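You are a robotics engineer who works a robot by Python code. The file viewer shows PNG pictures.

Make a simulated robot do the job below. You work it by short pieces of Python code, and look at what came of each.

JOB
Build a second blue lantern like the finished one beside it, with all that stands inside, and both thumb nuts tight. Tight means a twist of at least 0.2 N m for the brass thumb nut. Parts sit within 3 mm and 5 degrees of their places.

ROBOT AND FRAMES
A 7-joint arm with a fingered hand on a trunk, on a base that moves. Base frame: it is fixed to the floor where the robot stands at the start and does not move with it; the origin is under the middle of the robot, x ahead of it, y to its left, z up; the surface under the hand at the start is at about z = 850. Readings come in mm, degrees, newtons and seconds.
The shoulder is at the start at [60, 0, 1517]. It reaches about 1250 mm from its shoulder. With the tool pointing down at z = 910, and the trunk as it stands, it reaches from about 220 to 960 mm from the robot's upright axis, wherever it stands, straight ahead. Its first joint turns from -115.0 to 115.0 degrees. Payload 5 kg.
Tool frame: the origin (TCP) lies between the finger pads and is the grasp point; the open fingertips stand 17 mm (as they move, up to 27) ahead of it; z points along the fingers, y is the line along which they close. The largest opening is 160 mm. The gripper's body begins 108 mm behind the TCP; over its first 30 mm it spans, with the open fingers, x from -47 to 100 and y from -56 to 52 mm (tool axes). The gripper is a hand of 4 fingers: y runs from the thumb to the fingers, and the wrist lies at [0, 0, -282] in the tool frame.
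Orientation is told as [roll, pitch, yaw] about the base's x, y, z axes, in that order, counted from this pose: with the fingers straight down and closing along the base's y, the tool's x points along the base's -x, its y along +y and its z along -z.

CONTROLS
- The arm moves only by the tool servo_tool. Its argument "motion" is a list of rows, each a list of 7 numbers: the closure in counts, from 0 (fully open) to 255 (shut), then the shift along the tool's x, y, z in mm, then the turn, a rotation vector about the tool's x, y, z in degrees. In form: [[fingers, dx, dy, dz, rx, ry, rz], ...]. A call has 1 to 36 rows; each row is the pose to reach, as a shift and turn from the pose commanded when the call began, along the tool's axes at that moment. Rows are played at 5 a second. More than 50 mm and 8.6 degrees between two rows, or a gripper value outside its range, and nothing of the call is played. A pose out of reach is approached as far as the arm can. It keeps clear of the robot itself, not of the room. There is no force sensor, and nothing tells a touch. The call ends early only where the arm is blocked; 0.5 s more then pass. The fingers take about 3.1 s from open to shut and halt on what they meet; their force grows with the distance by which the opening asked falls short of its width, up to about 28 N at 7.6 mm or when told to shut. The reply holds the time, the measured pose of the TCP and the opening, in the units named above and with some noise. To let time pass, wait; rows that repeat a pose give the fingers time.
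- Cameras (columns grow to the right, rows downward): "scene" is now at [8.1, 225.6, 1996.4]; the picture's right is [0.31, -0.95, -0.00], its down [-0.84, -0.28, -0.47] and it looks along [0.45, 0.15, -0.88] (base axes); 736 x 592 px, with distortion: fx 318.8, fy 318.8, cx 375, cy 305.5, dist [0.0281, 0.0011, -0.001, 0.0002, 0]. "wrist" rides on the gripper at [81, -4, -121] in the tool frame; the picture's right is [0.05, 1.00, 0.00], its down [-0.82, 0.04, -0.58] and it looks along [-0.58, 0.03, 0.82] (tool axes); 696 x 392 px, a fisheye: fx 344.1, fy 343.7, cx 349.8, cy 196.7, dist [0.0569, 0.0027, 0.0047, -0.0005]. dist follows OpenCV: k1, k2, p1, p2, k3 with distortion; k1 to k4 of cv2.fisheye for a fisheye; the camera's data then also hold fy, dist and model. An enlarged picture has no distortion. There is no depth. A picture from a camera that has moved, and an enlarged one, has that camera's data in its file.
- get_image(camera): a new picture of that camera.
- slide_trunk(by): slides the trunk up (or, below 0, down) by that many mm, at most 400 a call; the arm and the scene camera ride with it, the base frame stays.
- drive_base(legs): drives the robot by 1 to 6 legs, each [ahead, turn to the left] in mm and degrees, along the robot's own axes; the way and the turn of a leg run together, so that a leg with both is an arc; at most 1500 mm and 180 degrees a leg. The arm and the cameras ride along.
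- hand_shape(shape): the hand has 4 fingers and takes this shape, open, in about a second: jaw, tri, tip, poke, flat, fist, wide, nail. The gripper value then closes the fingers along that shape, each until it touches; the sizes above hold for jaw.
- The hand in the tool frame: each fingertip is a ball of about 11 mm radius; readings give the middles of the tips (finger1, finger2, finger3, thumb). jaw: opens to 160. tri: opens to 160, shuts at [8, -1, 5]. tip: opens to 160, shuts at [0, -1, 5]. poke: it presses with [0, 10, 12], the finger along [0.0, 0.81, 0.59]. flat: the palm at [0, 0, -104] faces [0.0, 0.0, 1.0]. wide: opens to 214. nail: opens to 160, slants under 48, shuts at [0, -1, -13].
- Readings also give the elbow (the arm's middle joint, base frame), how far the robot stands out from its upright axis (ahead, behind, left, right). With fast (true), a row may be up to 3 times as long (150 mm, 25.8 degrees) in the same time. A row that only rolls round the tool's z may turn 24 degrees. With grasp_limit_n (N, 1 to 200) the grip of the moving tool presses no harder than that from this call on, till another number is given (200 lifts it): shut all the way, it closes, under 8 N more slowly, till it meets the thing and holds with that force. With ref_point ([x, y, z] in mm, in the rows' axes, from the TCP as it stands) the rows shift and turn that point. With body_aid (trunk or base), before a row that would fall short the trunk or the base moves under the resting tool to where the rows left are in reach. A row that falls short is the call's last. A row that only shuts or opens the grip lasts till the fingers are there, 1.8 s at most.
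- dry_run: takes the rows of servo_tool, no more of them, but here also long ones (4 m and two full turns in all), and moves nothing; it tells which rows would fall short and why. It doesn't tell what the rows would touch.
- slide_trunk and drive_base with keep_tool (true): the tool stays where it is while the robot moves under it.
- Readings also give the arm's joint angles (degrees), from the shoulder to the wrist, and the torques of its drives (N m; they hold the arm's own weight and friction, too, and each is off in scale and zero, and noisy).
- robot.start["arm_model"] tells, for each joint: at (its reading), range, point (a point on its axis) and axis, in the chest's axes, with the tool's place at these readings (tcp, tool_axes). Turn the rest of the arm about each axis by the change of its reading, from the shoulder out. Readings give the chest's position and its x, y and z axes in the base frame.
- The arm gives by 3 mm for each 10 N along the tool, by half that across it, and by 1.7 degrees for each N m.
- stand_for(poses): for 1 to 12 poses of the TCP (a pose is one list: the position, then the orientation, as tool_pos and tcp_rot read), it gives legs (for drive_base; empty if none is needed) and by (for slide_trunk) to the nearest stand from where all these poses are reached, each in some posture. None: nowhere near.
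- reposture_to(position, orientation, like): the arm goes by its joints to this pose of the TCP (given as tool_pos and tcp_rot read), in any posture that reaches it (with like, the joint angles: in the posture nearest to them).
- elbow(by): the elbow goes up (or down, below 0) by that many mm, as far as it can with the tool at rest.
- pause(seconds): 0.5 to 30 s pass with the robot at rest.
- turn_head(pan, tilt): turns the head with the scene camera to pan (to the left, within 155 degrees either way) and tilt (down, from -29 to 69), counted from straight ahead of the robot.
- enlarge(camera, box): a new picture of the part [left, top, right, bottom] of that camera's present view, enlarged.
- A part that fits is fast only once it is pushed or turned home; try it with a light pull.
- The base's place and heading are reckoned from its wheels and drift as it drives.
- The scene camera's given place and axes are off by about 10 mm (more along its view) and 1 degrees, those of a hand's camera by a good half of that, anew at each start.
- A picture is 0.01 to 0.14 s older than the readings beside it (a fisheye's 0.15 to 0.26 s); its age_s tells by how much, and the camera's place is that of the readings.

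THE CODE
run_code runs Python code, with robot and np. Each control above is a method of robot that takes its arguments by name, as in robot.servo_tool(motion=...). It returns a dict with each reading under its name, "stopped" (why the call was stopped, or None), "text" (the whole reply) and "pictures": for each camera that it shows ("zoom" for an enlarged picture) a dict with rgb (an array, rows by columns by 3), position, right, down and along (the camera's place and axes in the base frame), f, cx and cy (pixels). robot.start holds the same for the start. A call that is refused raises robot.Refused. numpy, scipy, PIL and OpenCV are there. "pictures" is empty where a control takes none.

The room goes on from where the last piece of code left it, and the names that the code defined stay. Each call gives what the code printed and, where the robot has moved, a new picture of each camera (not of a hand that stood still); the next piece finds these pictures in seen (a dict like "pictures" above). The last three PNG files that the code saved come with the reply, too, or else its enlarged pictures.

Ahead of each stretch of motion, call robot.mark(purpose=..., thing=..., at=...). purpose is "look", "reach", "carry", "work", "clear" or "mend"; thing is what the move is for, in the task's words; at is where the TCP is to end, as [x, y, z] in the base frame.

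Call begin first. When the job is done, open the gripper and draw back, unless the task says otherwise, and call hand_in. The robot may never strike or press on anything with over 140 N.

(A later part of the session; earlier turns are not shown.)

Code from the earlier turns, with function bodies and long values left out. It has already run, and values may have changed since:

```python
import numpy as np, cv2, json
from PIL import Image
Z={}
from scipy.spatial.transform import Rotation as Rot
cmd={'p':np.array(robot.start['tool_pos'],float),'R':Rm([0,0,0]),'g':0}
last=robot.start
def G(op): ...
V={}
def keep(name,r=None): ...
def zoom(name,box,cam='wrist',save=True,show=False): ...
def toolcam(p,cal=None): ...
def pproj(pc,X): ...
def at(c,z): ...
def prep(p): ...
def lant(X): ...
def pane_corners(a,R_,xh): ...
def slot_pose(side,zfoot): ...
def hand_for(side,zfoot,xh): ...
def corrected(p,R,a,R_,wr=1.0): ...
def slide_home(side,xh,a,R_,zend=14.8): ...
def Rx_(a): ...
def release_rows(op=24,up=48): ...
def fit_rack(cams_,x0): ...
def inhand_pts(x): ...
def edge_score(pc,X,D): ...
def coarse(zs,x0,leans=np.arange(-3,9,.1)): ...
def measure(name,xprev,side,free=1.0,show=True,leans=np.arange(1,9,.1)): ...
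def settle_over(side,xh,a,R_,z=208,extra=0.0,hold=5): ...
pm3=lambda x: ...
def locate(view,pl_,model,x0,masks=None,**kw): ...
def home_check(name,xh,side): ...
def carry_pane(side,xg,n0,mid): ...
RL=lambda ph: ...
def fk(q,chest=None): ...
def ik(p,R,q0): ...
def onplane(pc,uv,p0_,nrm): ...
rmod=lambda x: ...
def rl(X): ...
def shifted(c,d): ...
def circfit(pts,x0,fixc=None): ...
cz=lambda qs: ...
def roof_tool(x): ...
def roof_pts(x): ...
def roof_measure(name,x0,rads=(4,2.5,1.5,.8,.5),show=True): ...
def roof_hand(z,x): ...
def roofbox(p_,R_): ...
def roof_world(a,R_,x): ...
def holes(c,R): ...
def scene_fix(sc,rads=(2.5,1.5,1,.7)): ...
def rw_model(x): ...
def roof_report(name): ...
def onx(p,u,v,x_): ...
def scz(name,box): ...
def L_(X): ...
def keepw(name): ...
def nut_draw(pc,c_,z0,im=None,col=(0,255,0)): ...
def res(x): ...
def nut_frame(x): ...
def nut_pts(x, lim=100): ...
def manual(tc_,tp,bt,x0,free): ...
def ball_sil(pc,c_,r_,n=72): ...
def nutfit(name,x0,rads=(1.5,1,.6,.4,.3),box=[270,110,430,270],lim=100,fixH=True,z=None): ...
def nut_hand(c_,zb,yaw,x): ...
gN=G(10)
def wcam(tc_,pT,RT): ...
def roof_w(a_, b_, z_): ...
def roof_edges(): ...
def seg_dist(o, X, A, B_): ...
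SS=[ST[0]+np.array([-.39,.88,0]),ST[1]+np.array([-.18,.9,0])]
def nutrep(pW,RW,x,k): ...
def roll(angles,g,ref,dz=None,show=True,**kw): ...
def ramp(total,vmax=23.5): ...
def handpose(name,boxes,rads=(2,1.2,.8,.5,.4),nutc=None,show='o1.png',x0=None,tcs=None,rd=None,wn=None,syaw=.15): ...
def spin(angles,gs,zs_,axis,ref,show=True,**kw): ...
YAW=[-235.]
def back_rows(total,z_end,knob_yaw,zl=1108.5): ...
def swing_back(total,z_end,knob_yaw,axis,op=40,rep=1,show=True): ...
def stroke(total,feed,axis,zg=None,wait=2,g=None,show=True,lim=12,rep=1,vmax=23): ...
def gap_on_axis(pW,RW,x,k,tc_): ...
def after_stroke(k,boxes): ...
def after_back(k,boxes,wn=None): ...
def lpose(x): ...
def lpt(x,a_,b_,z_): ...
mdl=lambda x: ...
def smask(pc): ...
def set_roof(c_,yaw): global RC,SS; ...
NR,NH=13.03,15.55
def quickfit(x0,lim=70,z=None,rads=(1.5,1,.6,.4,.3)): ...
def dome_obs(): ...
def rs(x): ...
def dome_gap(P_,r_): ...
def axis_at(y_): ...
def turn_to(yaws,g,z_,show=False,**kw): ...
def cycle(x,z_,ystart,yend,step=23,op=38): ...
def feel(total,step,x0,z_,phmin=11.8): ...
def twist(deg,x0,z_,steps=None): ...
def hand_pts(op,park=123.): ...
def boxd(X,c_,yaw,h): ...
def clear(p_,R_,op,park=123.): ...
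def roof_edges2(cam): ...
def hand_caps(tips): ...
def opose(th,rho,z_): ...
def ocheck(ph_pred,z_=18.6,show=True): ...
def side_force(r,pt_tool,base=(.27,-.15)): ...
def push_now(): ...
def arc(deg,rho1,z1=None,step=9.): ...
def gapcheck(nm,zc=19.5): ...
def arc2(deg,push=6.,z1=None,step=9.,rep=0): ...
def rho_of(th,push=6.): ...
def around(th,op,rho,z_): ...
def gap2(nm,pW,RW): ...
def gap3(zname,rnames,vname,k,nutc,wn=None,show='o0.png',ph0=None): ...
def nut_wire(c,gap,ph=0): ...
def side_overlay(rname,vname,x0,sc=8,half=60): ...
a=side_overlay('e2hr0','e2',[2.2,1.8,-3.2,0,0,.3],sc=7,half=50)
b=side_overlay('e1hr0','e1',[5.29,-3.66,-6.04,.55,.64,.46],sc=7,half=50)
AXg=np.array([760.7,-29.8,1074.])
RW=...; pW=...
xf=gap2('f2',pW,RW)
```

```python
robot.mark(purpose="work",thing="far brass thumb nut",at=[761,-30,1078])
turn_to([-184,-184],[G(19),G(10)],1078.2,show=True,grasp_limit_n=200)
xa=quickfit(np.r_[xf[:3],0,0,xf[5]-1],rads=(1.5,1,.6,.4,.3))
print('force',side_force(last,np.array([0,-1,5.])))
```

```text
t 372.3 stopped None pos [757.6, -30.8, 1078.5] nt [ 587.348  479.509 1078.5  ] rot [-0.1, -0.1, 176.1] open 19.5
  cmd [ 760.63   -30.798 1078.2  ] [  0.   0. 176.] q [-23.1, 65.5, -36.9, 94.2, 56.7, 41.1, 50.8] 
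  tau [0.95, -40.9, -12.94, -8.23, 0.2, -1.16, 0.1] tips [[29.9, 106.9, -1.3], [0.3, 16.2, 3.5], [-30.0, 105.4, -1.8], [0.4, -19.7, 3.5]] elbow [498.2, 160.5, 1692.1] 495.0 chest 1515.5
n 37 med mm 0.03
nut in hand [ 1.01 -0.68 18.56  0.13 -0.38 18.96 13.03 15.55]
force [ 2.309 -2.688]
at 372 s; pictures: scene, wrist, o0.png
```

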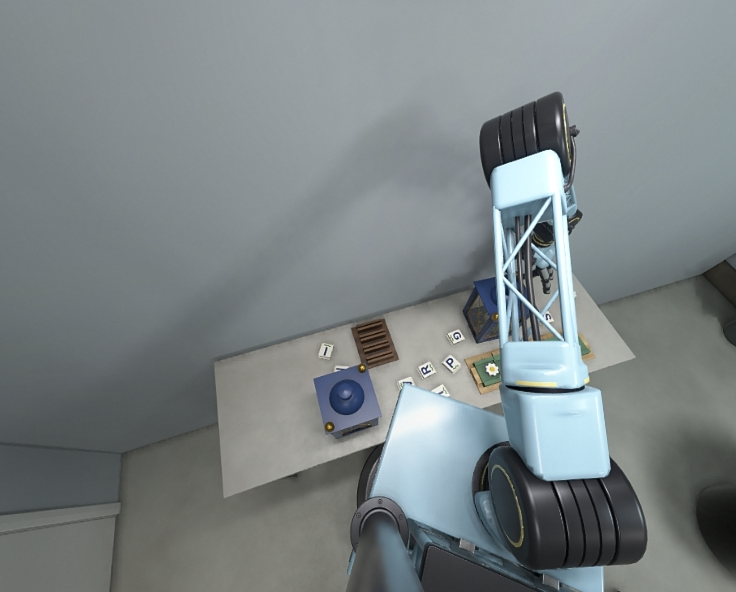

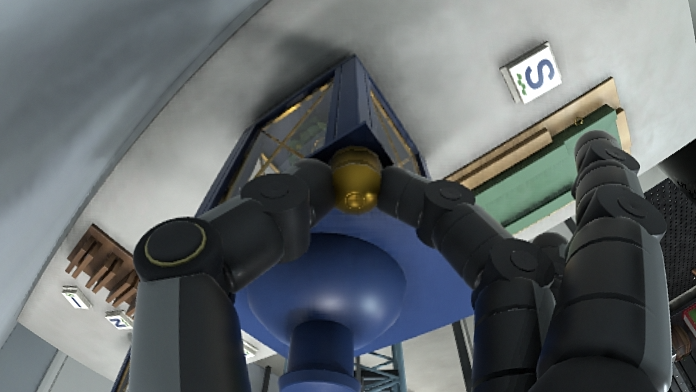

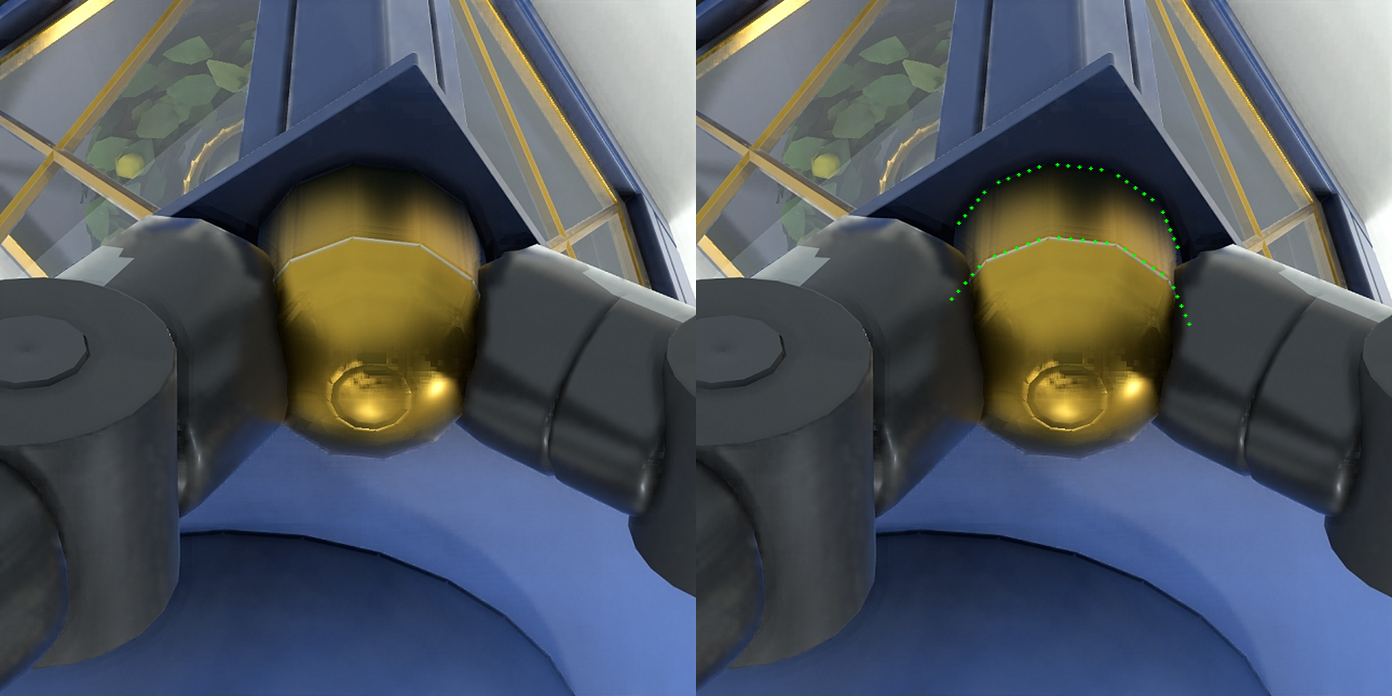

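```python
for n in ['t31','t32','t33','t34','t35','x7','x8']:
    r=V[n]['r'];print(n,r['time'],r['opening'],r['tool_pos'],V[n]['cp'].round(1),r['fingertips'][1],r['fingertips'][3],r['joint torques'])
zz=zoom('f3z',[270,110,430,270],save=False)
Image.fromarray(np.hstack([Z['t33z']['rgb'],zz['rgb']])).save('o0.png')
keep('f3')
pW,RW,wcs=handpose('f3h',[[150,60,510,392],[260,100,440,280]],rads=(2,1.2,.8,.5,.4,.3),nutc=[[0,-1,20]],x0=np.array([2.4,0.5,-.7,0,0,.3]),syaw=.4,wn=[SS[0]],show='o1.png')
print('stud in tool',(at(SS[1],1057.3)-pW)@RW,'act-cmd',pW-cmd['p'])
```

```text
t31 289.7 39.6 [574.8, 7.8, 1080.0] [ 574.9    9.7 1078.8] [0.5, 28.4, 5.8] [0.1, -32.9, 3.8] [-0.42, -32.84, -6.84, -2.97, 0.22, -0.12, 0.11]
t32 291.7 22.6 [574.5, 8.0, 1078.6] [ 575.5    9.6 1077.9] [0.7, 19.8, 6.6] [-0.5, -22.6, 3.5] [0.22, -33.01, -7.25, -4.0, 0.13, -0.43, 0.07]
t33 292.5 21.5 [574.5, 8.3, 1078.3] [ 575.5    9.6 1077.9] [0.4, 19.2, 4.9] [0.6, -22.3, 2.4] [0.58, -32.57, -8.21, -3.44, 0.09, -0.73, 0.09]
t34 293.9 21.9 [574.7, 8.8, 1077.7] [ 575.5   10.  1077.9] [0.4, 19.2, 4.9] [0.6, -22.3, 2.4] [-0.19, -34.51, -8.86, -6.42, 0.69, -0.74, 0.66]
t35 293.9 21.9 [574.7, 8.8, 1077.7] [ 575.5   10.  1077.9] [0.4, 19.2, 4.9] [0.6, -22.3, 2.4] [-0.19, -34.51, -8.86, -6.42, 0.69, -0.74, 0.66]
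x7 313.5 22.1 [760.8, -28.7, 1082.1] [ 761.1  -28.6 1080.9] [1.1, 20.9, 5.5] [0.4, -23.0, 4.3] [-0.94, -39.21, -10.17, -7.13, 0.4, -0.27, 0.08]
x8 315.4 22.3 [761.0, -28.5, 1081.6] [ 761.1  -29.  1079.6] [0.2, 20.5, 5.1] [0.4, -23.0, 4.3] [0.64, -36.87, -11.82, -5.97, 0.11, -0.52, -0.05]
n 329 med mm 0.02
hand against the roof: shift [ 3.95  0.5  -1.52 -0.01  0.    0.32] TCP [ 761.55  -30.3  1076.98] [ -0.09  -0.1  176.42]
stud in tool [ 1.066 -0.84  19.677] act-cmd [ 0.922  0.497 -1.222]
at 372 s; pictures: o0.png, o1.png
```

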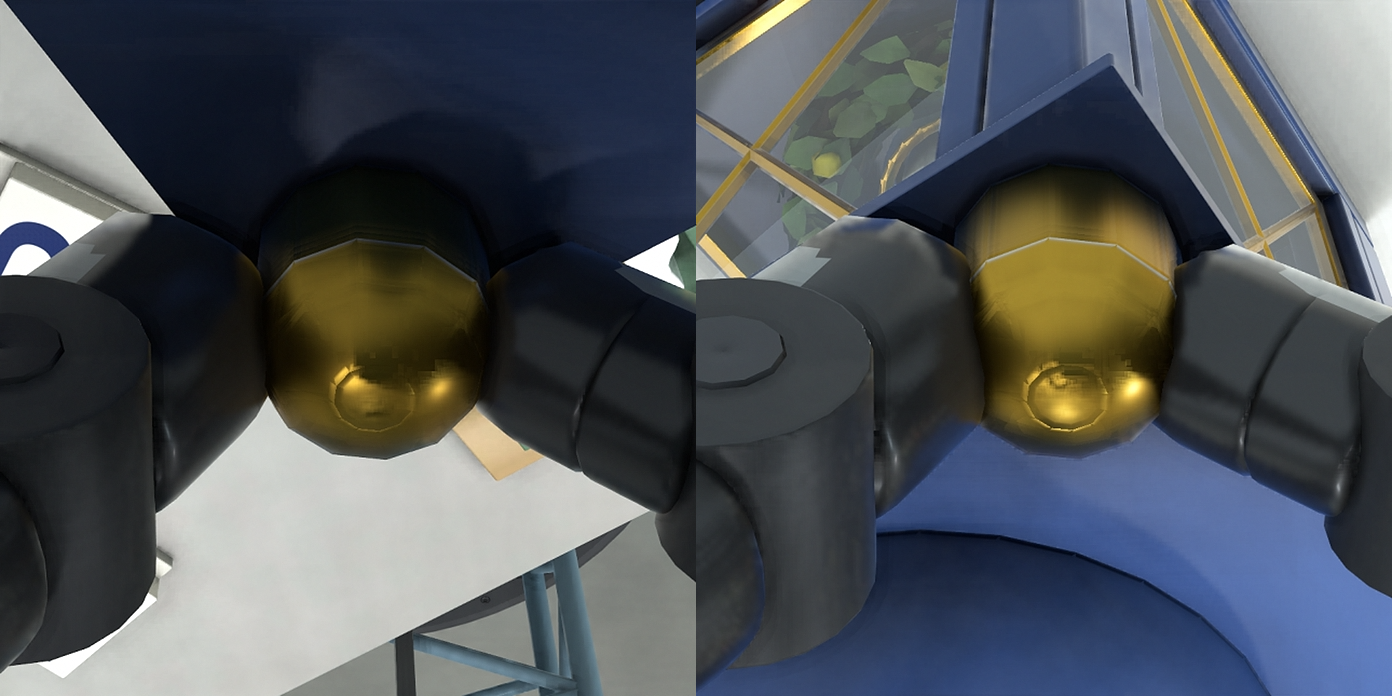

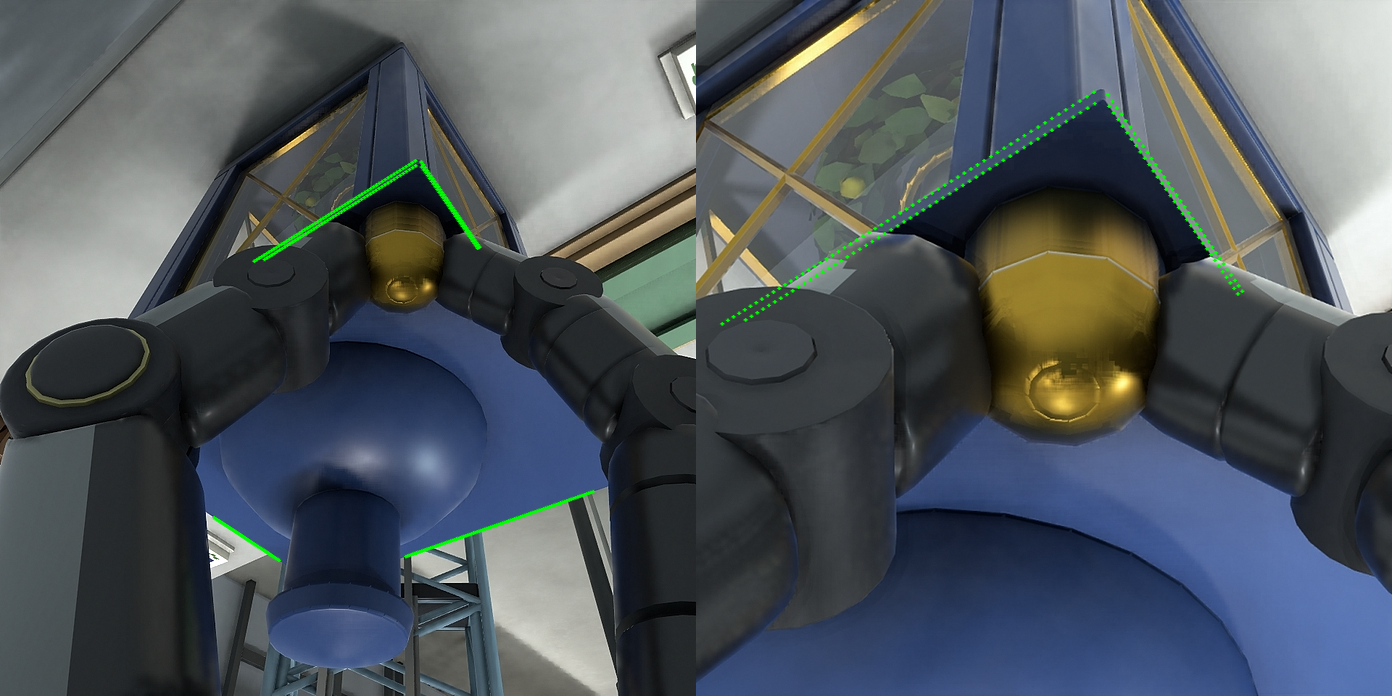

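```python
xb=twist(10,xa,1078.2)
print('force',side_force(last,np.array([0,-1,5.])),last['opening'])
```

```text
t 373.6 stopped None pos [757.9, -30.6, 1076.7] nt [ 587.708  479.529 1076.7  ] rot [0.1, -0.2, 166.1] open 18.8
  cmd [ 760.458  -30.77  1078.2  ] [  0.   0. 166.] q [-24.3, 66.2, -38.6, 94.3, 58.1, 42.0, 60.0] 
  tau [0.58, -42.65, -14.45, -10.63, 0.52, -1.59, 0.01] tips [[29.9, 95.4, 3.9], [0.3, 16.2, 3.5], [-30.5, 93.2, 3.6], [-0.3, -18.7, 3.4]] elbow [501.6, 170.3, 1685.3] 503.0 chest 1515.5
n 41 med mm 0.02
nut in hand [ 2.73 -0.71 18.29  0.3  -0.46  8.71 13.03 15.55]
hand yaw 166.1 nut turned by -0.3 J7 0.01
force [ 4.516 -2.547] 18.8
at 374 s; pictures: scene, wrist, o0.png
```

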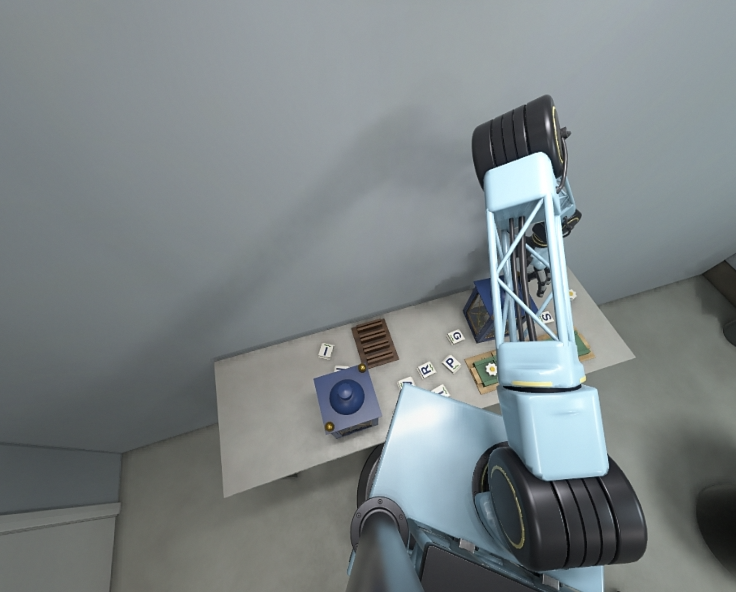

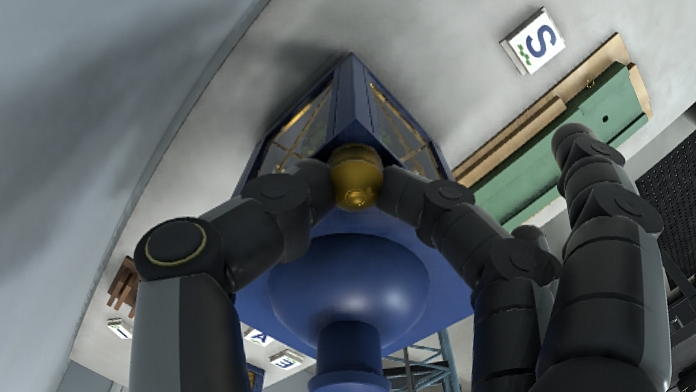

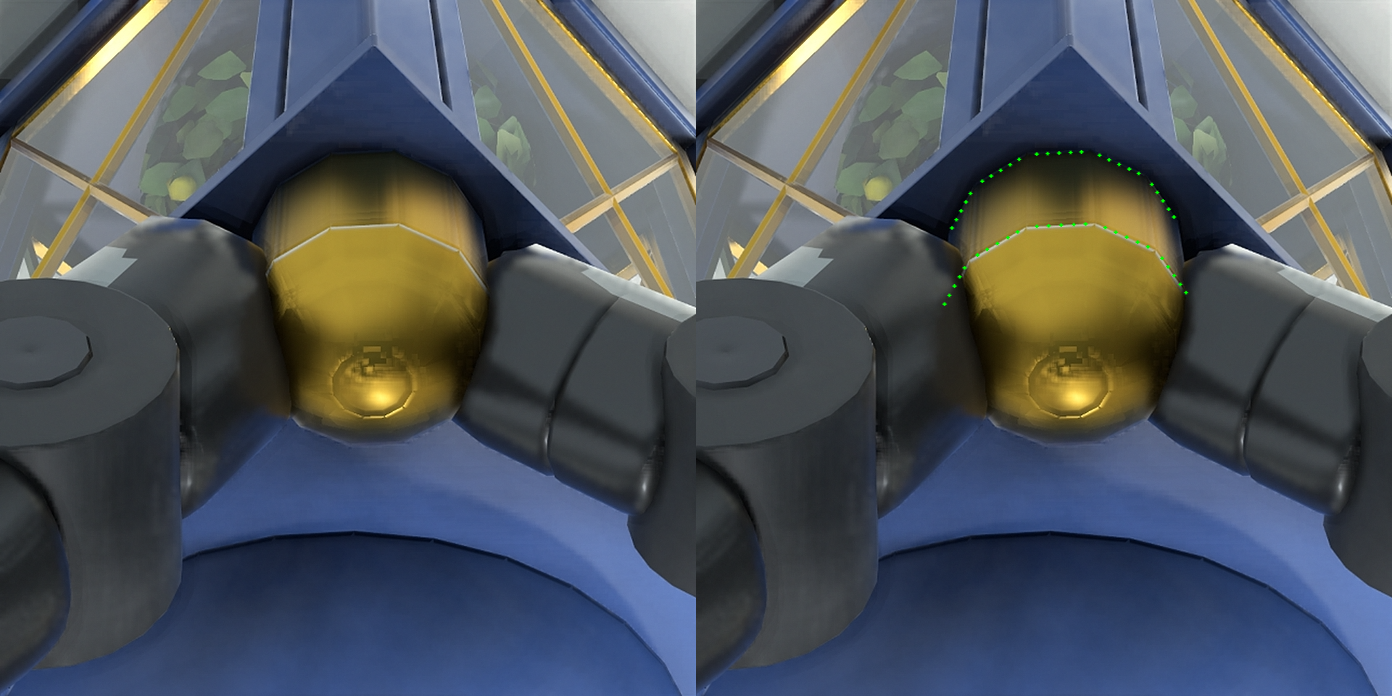

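```python
for n in ['t26','t29','t30','t31','t32','t33','t34','x2','x3','x4','x7','x8','y1','f1','f2','f3']:
    r=V[n]['r'];print(n,r['time'],r['shape'],r['opening'],r['fingertips'])
print(last['time'],last['opening'],last['fingertips'])
r=robot.get_image(camera='wrist');print(r['text'][:1500])
za=zoom('f4a',[200,60,520,330],save=False)
Image.fromarray(za['rgb']).save('o0.png')
zb=zoom('f4b',[305,135,405,225],save=False);Image.fromarray(zb['rgb']).save('o1.png')
```

```text
t26 277.7 jaw 15.0 [[30.3, 10.0, 3.4], [0.0, 25.4, 7.0], [-29.8, 8.4, 3.4], [-0.4, -17.2, 3.0]]
t29 280.4 jaw 13.7 [[30.3, 9.9, 3.9], [0.3, 24.7, 6.6], [-30.1, 8.5, 2.8], [0.2, -17.9, 4.0]]
t30 281.9 jaw 13.7 [[30.3, 9.9, 3.9], [0.3, 24.7, 6.6], [-30.1, 8.5, 2.8], [0.2, -17.9, 4.0]]
t31 289.7 tip 39.6 [[30.5, 125.4, -14.8], [0.5, 28.4, 5.8], [-29.8, 122.7, -12.8], [0.1, -32.9, 3.8]]
t32 291.7 tip 22.6 [[29.4, 106.2, -1.4], [0.7, 19.8, 6.6], [-29.9, 101.7, 0.7], [-0.5, -22.6, 3.5]]
t33 292.5 tip 21.5 [[30.3, 100.3, 1.5], [0.4, 19.2, 4.9], [-29.6, 95.7, 4.0], [0.6, -22.3, 2.4]]
t34 293.9 tip 21.9 [[29.6, 95.5, 4.1], [0.4, 19.2, 4.9], [-30.3, 94.2, 4.3], [0.6, -22.3, 2.4]]
x2 302.0 tip 35.3 [[29.8, 123.7, -15.0], [0.5, 28.8, 5.9], [-30.7, 125.4, -15.4], [0.0, -31.3, 3.7]]
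x3 304.7 tip 22.7 [[29.8, 94.6, 5.1], [1.1, 20.9, 5.5], [-29.8, 94.2, 4.8], [0.4, -23.0, 4.3]]
x4 309.1 tip 22.6 [[29.8, 94.6, 5.1], [1.1, 20.9, 5.5], [-29.8, 94.2, 4.8], [0.4, -23.0, 4.3]]
x7 313.5 tip 22.1 [[29.8, 94.6, 5.1], [1.1, 20.9, 5.5], [-29.8, 94.2, 4.8], [0.4, -23.0, 4.3]]
x8 315.4 tip 22.3 [[29.8, 94.6, 5.1], [0.2, 20.5, 5.1], [-29.8, 94.2, 4.8], [0.4, -23.0, 4.3]]
y1 319.6 tip 97.4 [[30.6, 122.2, -12.6], [0.1, 58.1, 6.9], [-30.3, 123.7, -13.6], [0.1, -61.7, 3.4]]
f1 369.3 tip 40.7 [[29.4, 122.5, -13.3], [0.3, 30.3, 6.1], [-29.9, 122.0, -11.8], [0.2, -33.0, 3.8]]
f2 370.8 tip 33.1 [[29.9, 114.9, -7.0], [-0.5, 28.3, 6.3], [-31.1, 124.7, -14.7], [-0.5, -30.4, 3.7]]
f3 372.3 tip 19.5 [[29.9, 106.9, -1.3], [0.3, 16.2, 3.5], [-30.0, 105.4, -1.8], [0.4, -19.7, 3.5]]
373.6 18.8 [[29.9, 95.4, 3.9], [0.3, 16.2, 3.5], [-30.5, 93.2, 3.6], [-0.3, -18.7, 3.4]]
taken
at 374 s; pictures: o0.png, o1.png
```

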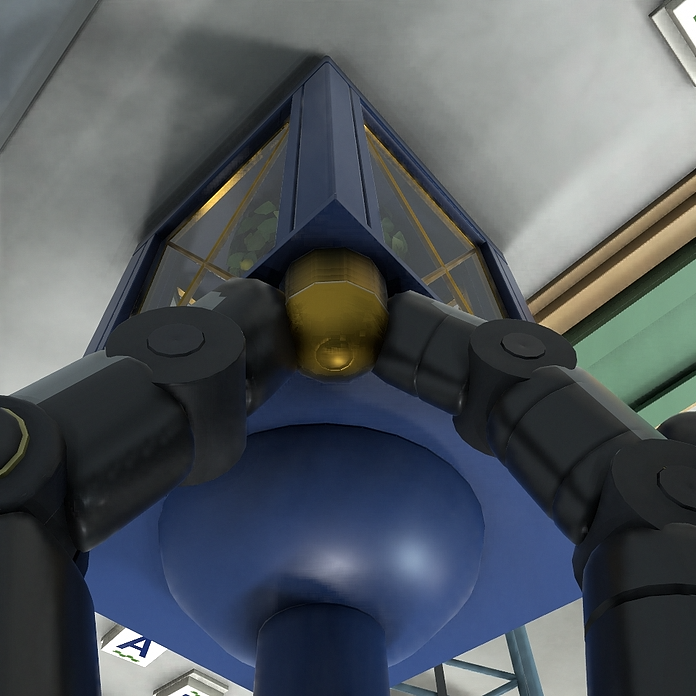

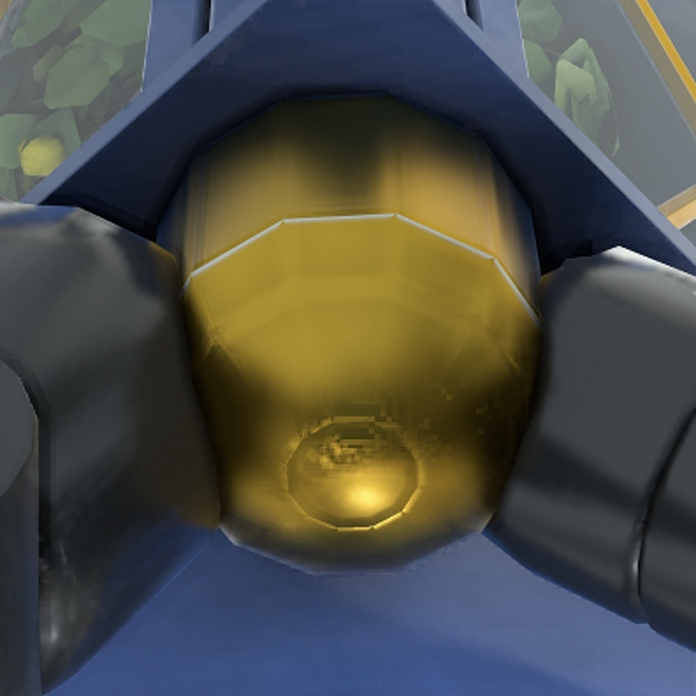

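```python
def wrench(r,rb,pt=np.array([0,-1,5.])):
    q=np.array(r['joint angles']);J=[]
    a0,Ra,_=fk(q)
    for i in range(7):
        dq=np.zeros(7);dq[i]=.01;a1,Rb,_=fk(q+dq)
        J.append(np.r_[((a1+Rb@pt)-(a0+Ra@pt))/np.radians(.01)/1000,Rot.from_matrix(Rb@Ra.T).as_rotvec()/np.radians(.01)])
    J=np.array(J);d=np.array(r['joint torques'])-np.array(rb['joint torques']);w=1/np.array([.8,1.2,.8,.6,.12,.12,.06])
    A=J[:,[0,1,2,5]]*w[:,None];s=np.linalg.lstsq(A,d*w,rcond=None)[0];return s.round(2),(d-J[:,[0,1,2,5]]@s).round(2)
keep('f4')
print('f3',wrench(V['f3']['r'],V['f2']['r']));print('f4',wrench(V['f4']['r'],V['f1']['r']));print('e1',wrench(V['e1']['r'],V['e2']['r'],np.array([0,-62,4.])))
print('t32',wrench(V['t32']['r'],V['t31']['r']));print('t33',wrench(V['t33']['r'],V['t31']['r']));print('t34',wrench(V['t34']['r'],V['t31']['r']))
pW,RW,wcs=handpose('f4h',[[150,60,510,392],[260,100,440,280]],rads=(2,1.2,.8,.5,.4,.3),nutc=[[2,-1,20]],x0=np.array([2.4,0.5,-.3,0,0,.3]),syaw=.4,wn=[SS[0]],show='o1.png')
print('stud in tool',(at(SS[1],1057.3)-pW)@RW,'act-cmd',pW-cmd['p'])
ps=scz('f4s',[455,255,565,365]);Image.fromarray(ps['rgb']).save('o0.png')
```

```text
f3 (array([ 2.62, -2.38,  1.8 , -0.11]), array([-0.68,  0.24,  0.1 , -0.28, -0.08, -0.02,  0.02]))
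f4 (array([ 5.76, -2.03,  2.55,  0.05]), array([-0.99, -0.29,  0.19,  0.08, -0.07, -0.05,  0.02]))
e1 (array([-17.43,   5.34,  -2.94,  -0.06]), array([-0.2 , -0.72,  0.48, -0.09, -0.06, -0.02,  0.01]))
t32 (array([ 0.99, -0.75,  0.13,  0.06]), array([ 0.31,  0.16,  0.2 , -0.39, -0.09,  0.01,  0.02]))
t33 (array([ 0.67, -2.07, -0.  ,  0.04]), array([-0.03,  0.18,  0.02, -0.24, -0.06,  0.  ,  0.02]))
t34 (array([ 3.35, -0.84,  3.06, -0.48]), array([-0.71,  0.97, -0.19, -1.09, -0.27,  0.01,  0.07]))
n 268 med mm 0.03
hand against the roof: shift [ 2.55 -0.23  0.57 -0.08 -0.12  0.71] TCP [ 760.45  -30.83 1077.27] [  0.15  -0.07 166.81]
stud in tool [ 1.847 -1.843 19.964] act-cmd [-0.007 -0.055 -0.93 ]
at 374 s; pictures: o1.png, o0.png
```

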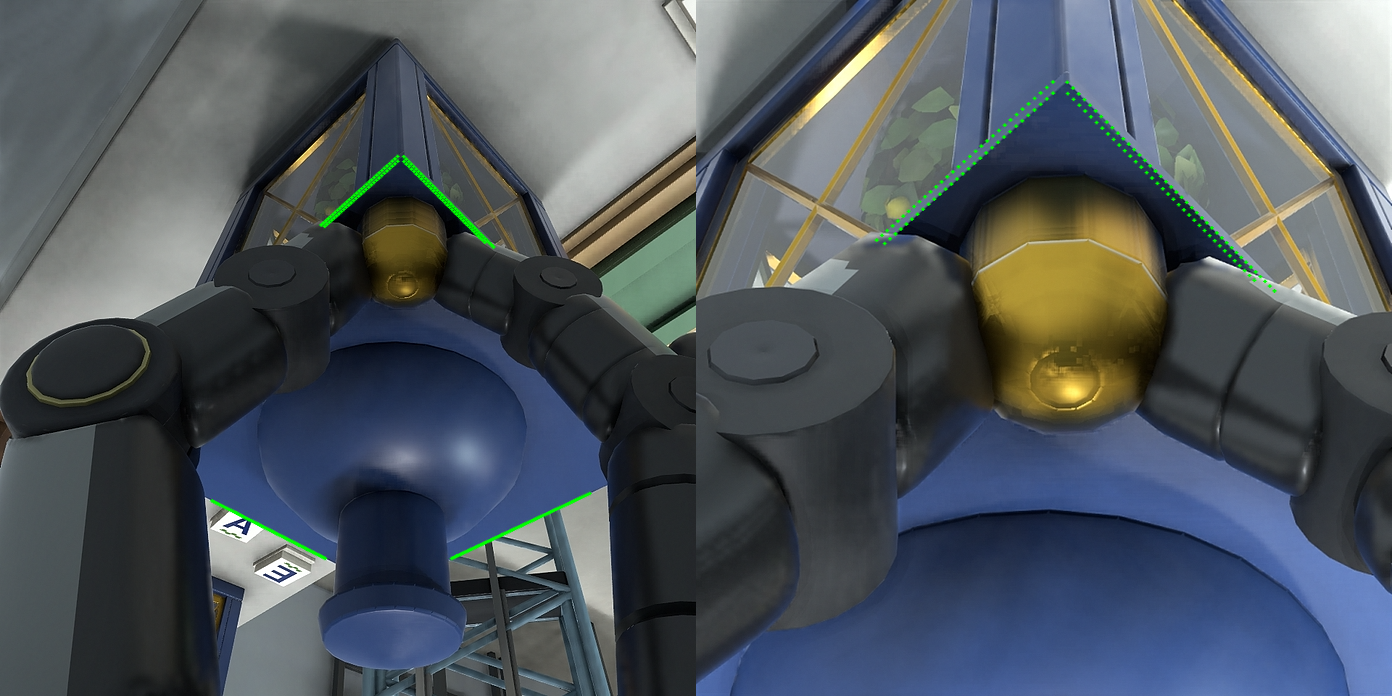

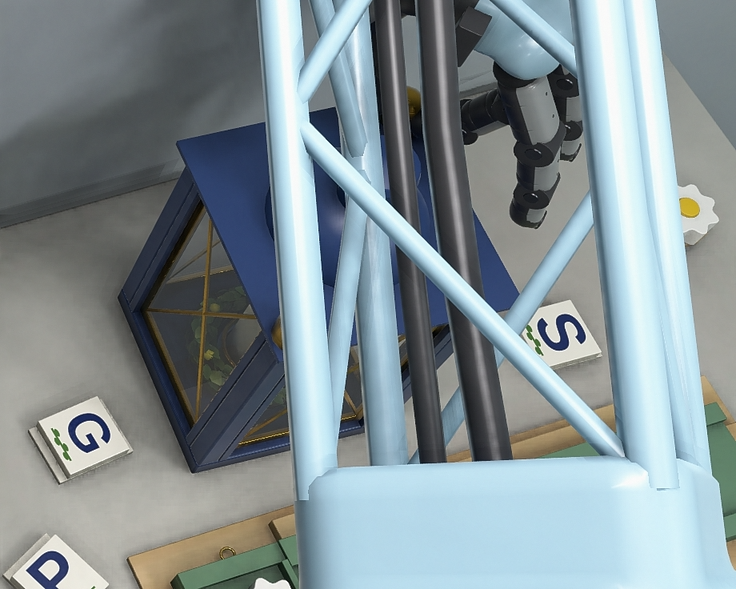

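```python
robot.mark(purpose="mend",thing="far brass thumb nut",at=[761,-30,1079])
turn_to([-194,-189,-184,-184],[G(34)]*4,[1078.2,1079.,1079.3,1079.3],show=True,grasp_limit_n=12);keep('f5')
pW,RW,wcs=handpose('f5h',[[150,60,510,392],[260,100,440,280]],rads=(2,1.2,.8,.5,.4,.3),nutc=[[0,-1,20]],x0=np.array([1.8,0,-.7,0,0,.3]),syaw=.4,wn=[SS[0]],show=None)
print('stud in tool',(at(SS[1],1057.3)-pW)@RW,'act-cmd',pW-cmd['p'])
xf=gap2('f5',pW,RW)
```

```text
t 375.6 stopped None pos [761.8, -33.0, 1080.2] nt [ 589.386  483.79  1080.2  ] rot [0.2, 0.1, 175.8] open 35.4
  cmd [ 760.63   -30.798 1079.3  ] [  0.   0. 176.] q [-23.4, 65.5, -37.4, 94.1, 56.6, 41.2, 51.3] 
  tau [-0.55, -39.83, -10.38, -7.46, 0.25, 0.0, 0.09] tips [[30.1, 124.4, -14.6], [0.1, 27.6, 6.1], [-29.8, 125.1, -15.2], [0.1, -30.1, 4.1]] elbow [499.1, 161.4, 1692.4] 496.0 chest 1516.8
n 329 med mm 0.02
hand against the roof: shift [ 0.7   1.57 -0.51  0.06 -0.01 -1.09] TCP [ 762.5   -31.43 1079.69] [  0.14   0.1  174.71]
stud in tool [-0.079 -1.993 22.39 ] act-cmd [ 1.866 -0.635  0.395]
search [ 6.05  0.6  18.    0.8 ] fit [ 0.03 -1.07 21.78 -0.01  0.06 17.43]
scale 1.0005 gap by axis 0.55 side miss [-0.01 -0.92] gap by size 0.61
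at 376 s; pictures: scene, wrist, o0.png
```

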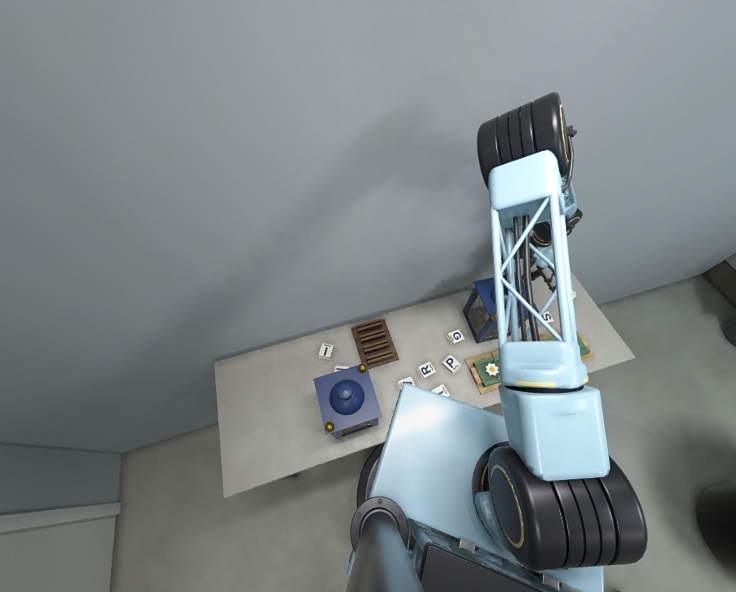

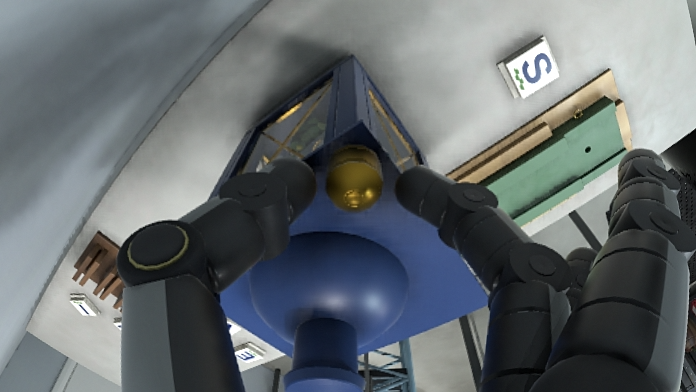

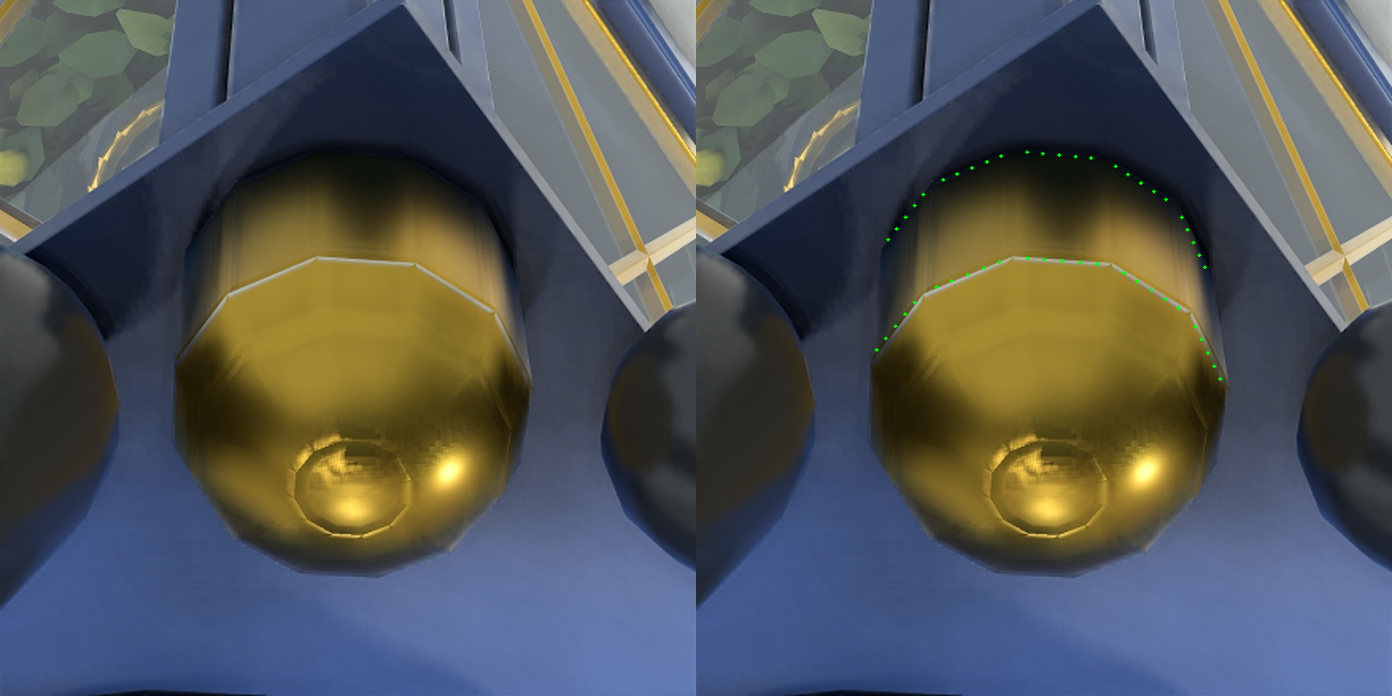

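```python
robot.mark(purpose="work",thing="far brass thumb nut",at=[761,-30,1079])
turn_to([-184,-184],[G(19)]*2,[1078.7,1078.7],show=True,grasp_limit_n=12)
xa=quickfit(np.r_[0,-1,20.5,0,0,19],rads=(1.5,1,.6,.4,.3))
print('load',wrench(last,V['f2']['r']))
```

```text
t 377.4 stopped None pos [759.9, -31.2, 1079.8] nt [ 588.947  481.209 1079.8  ] rot [0.2, 0.1, 176.2] open 23.1
  cmd [ 760.63   -30.798 1078.7  ] [  0.   0. 176.] q [-23.4, 65.5, -37.2, 94.1, 56.6, 41.1, 50.9] 
  tau [0.78, -39.34, -11.49, -6.02, -0.1, -0.2, 0.07] tips [[30.6, 105.3, 0.3], [-0.1, 19.7, 6.4], [-30.2, 104.7, 0.3], [-0.2, -23.3, 3.5]] elbow [499.1, 161.4, 1692.4] 496.0 chest 1516.8
n 38 med mm 0.02
nut in hand [ 0.88 -0.35 19.96  0.33 -0.61 18.68 13.03 15.55]
load (array([-0.94, -1.34,  1.13, -0.09]), array([-0.22,  0.1 ,  0.15, -0.2 , -0.04, -0.01,  0.01]))
at 377 s; pictures: scene, wrist, o0.png
```

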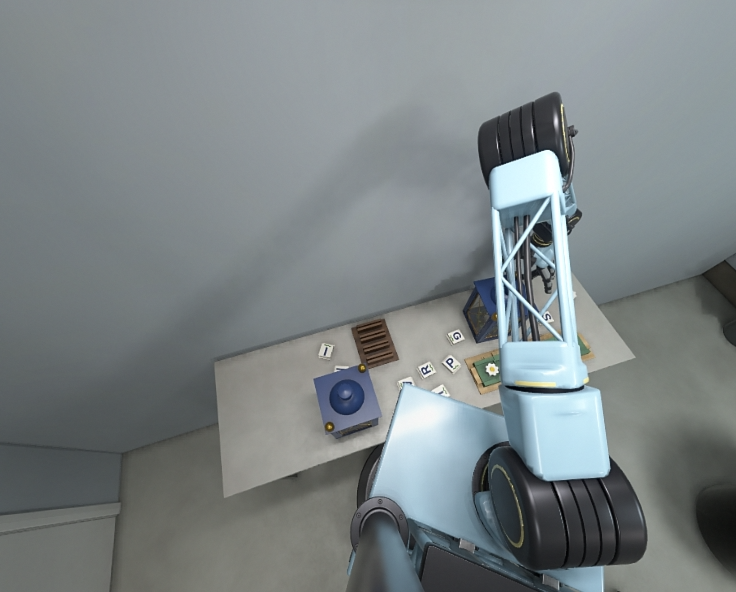

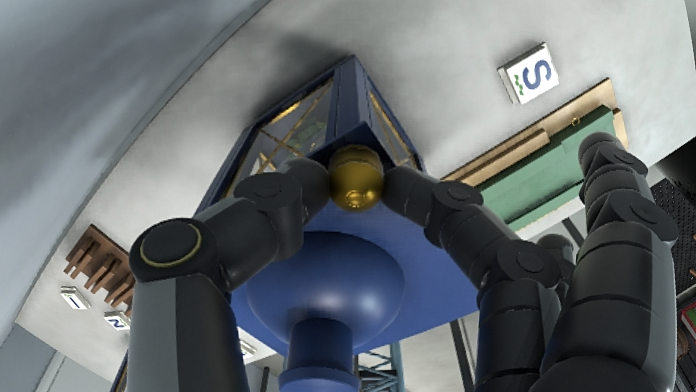

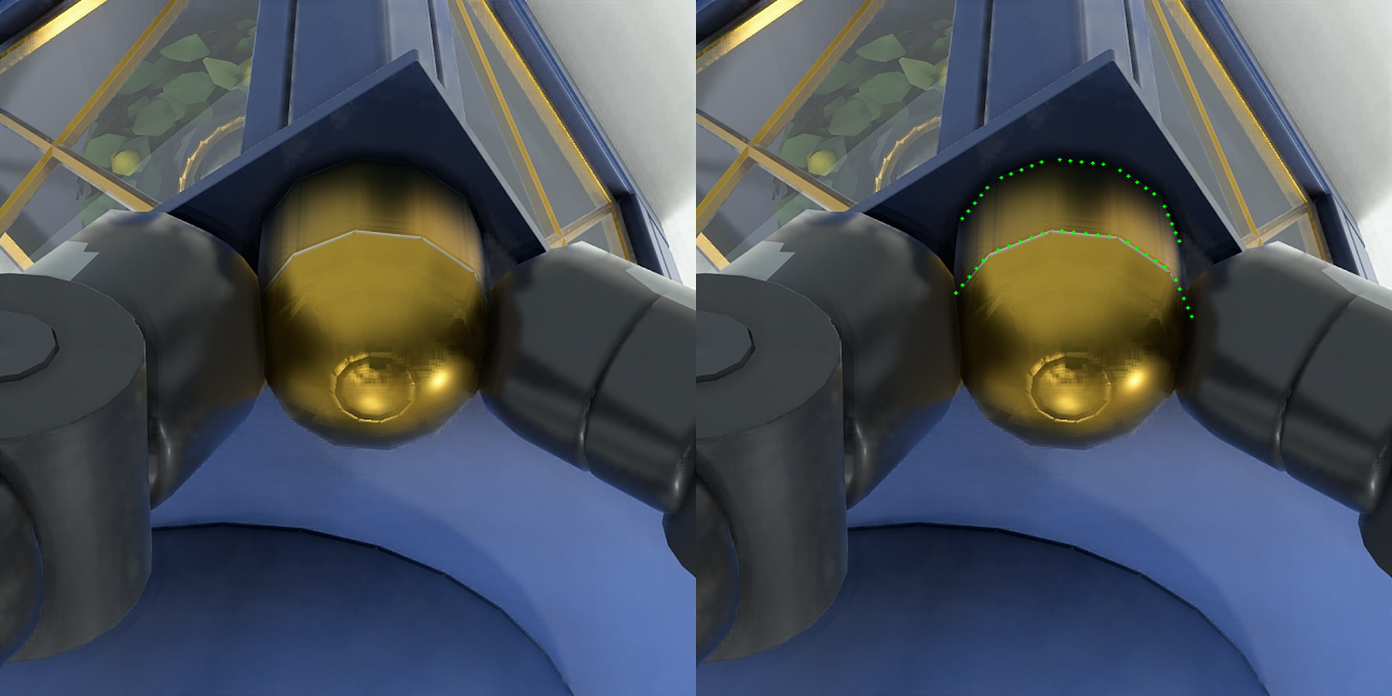

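```python
turn_to([-184],[G(10)],1078.7,show=True,grasp_limit_n=15)
if last['fingertips'][1][1]-last['fingertips'][3][1]>39:
    xb=twist(10,xa,1078.7)
    print('load',wrench(last,V['f1']['r']),last['opening'])
```

```text
t 377.9 stopped None pos [759.9, -31.3, 1079.7] nt [ 588.887  481.289 1079.7  ] rot [0.3, 0.1, 176.2] open 23.1
  cmd [ 760.63   -30.798 1078.7  ] [  0.   0. 176.] q [-23.4, 65.5, -37.2, 94.1, 56.6, 41.1, 50.9] 
  tau [1.96, -39.52, -11.71, -6.16, -0.03, -0.26, -0.03] tips [[30.1, 96.1, 3.9], [-0.1, 20.2, 5.0], [-30.1, 95.7, 3.7], [-0.2, -23.3, 3.5]] elbow [499.1, 161.4, 1692.4] 496.0 chest 1516.8
t 378.9 stopped None pos [759.6, -30.9, 1079.6] nt [ 588.887  480.789 1079.6  ] rot [0.0, -0.2, 166.2] open 23.4
  cmd [ 760.458  -30.77  1078.7  ] [  0.   0. 166.] q [-24.2, 66.2, -38.7, 94.0, 58.2, 42.3, 60.0] 
  tau [1.1, -40.4, -12.85, -8.28, 0.21, -0.8, 0.23] tips [[30.3, 95.0, 5.3], [-0.1, 20.2, 5.0], [-30.2, 94.2, 5.0], [-0.2, -23.3, 3.5]] elbow [502.5, 167.2, 1685.0] 502.0 chest 1516.8
n 44 med mm 0.03
nut in hand [ 1.12 -0.27 19.95  0.24 -0.42 12.04 13.03 15.55]
hand yaw 166.2 nut turned by 3.4 J7 0.23
load (array([ 2.19, -1.79,  0.85, -0.16]), array([-0.63, -0.5 ,  0.67, -0.17, -0.1 , -0.04,  0.02])) 23.4
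at 379 s; pictures: scene, wrist, o0.png
```

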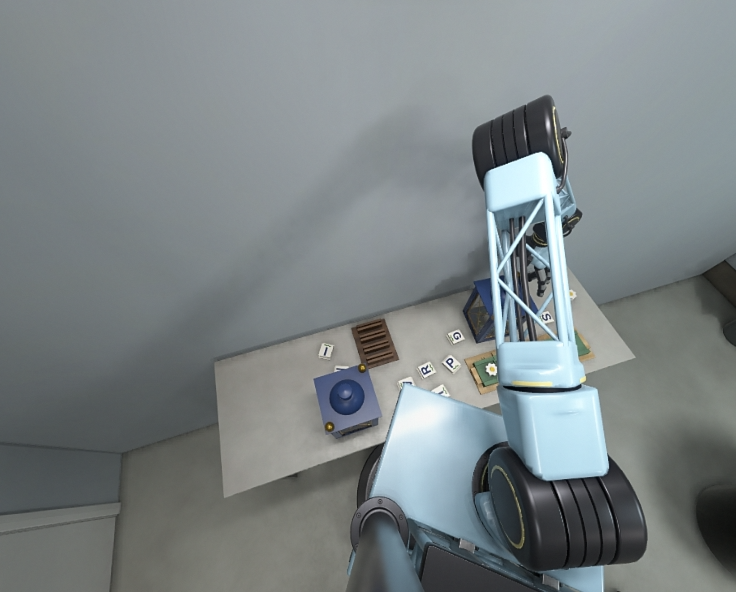

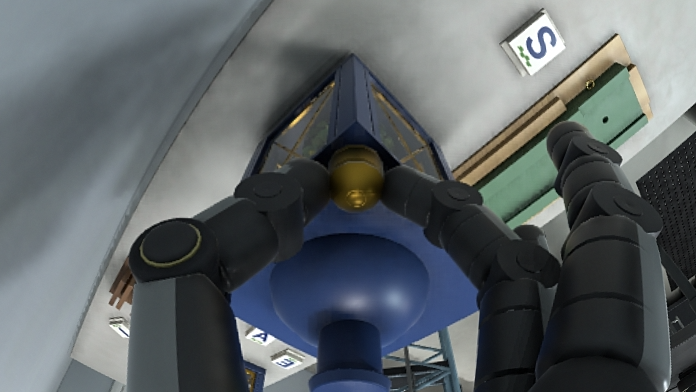

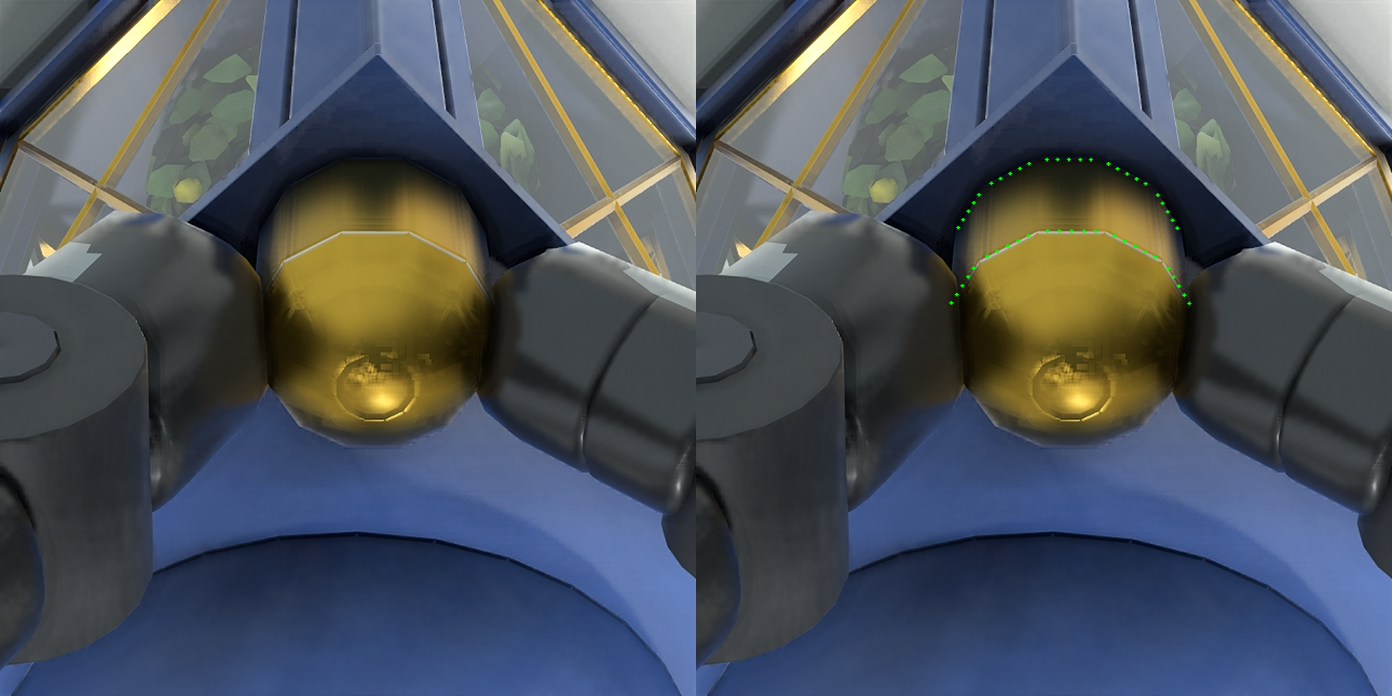

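```python
turn_to([-194,-194],[G(10)]*2,1078.7,show=True,grasp_limit_n=200)
if last['fingertips'][1][1]-last['fingertips'][3][1]>39:
    xc=twist(8,xb,1078.7)
    print('load',wrench(last,V['f1']['r']),last['opening'])
```

```text
t 379.6 stopped None pos [759.5, -30.8, 1079.4] nt [ 588.868  480.649 1079.4  ] rot [0.1, -0.2, 166.2] open 22.3
  cmd [ 760.458  -30.77  1078.7  ] [  0.   0. 166.] q [-24.2, 66.2, -38.7, 94.0, 58.2, 42.3, 60.0] 
  tau [1.14, -41.16, -13.61, -7.78, 0.19, -0.88, 0.25] tips [[30.1, 95.2, 3.6], [-0.8, 18.8, 5.4], [-30.2, 95.2, 4.7], [-0.2, -21.9, 3.1]] elbow [502.5, 167.2, 1685.0] 502.0 chest 1517.3
t 380.5 stopped None pos [759.9, -29.9, 1077.6] nt [ 589.728  480.17  1077.6  ] rot [0.0, -0.3, 158.3] open 22.4
  cmd [ 760.325  -30.727 1078.7  ] [  0.   0. 158.] q [-25.2, 67.0, -40.3, 93.9, 60.0, 43.6, 67.0] 
  tau [2.43, -40.0, -13.56, -7.31, 0.22, -1.06, 0.33] tips [[30.4, 93.9, 4.2], [-0.8, 18.8, 5.4], [-30.2, 95.2, 4.7], [-0.2, -21.9, 3.1]] elbow [498.6, 178.0, 1682.4] 506.0 chest 1517.1
n 40 med mm 0.02
nut in hand [ 1.33 -0.02 20.04  0.14  0.17 11.2  13.03 15.55]
hand yaw 158.3 nut turned by 7.2 J7 0.33
load (array([ 2.28, -3.01, -0.14, -0.28]), array([-0.27, -0.93,  0.52,  0.29, -0.02, -0.04,  0.  ])) 22.4
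at 381 s; pictures: scene, wrist, o0.png
```

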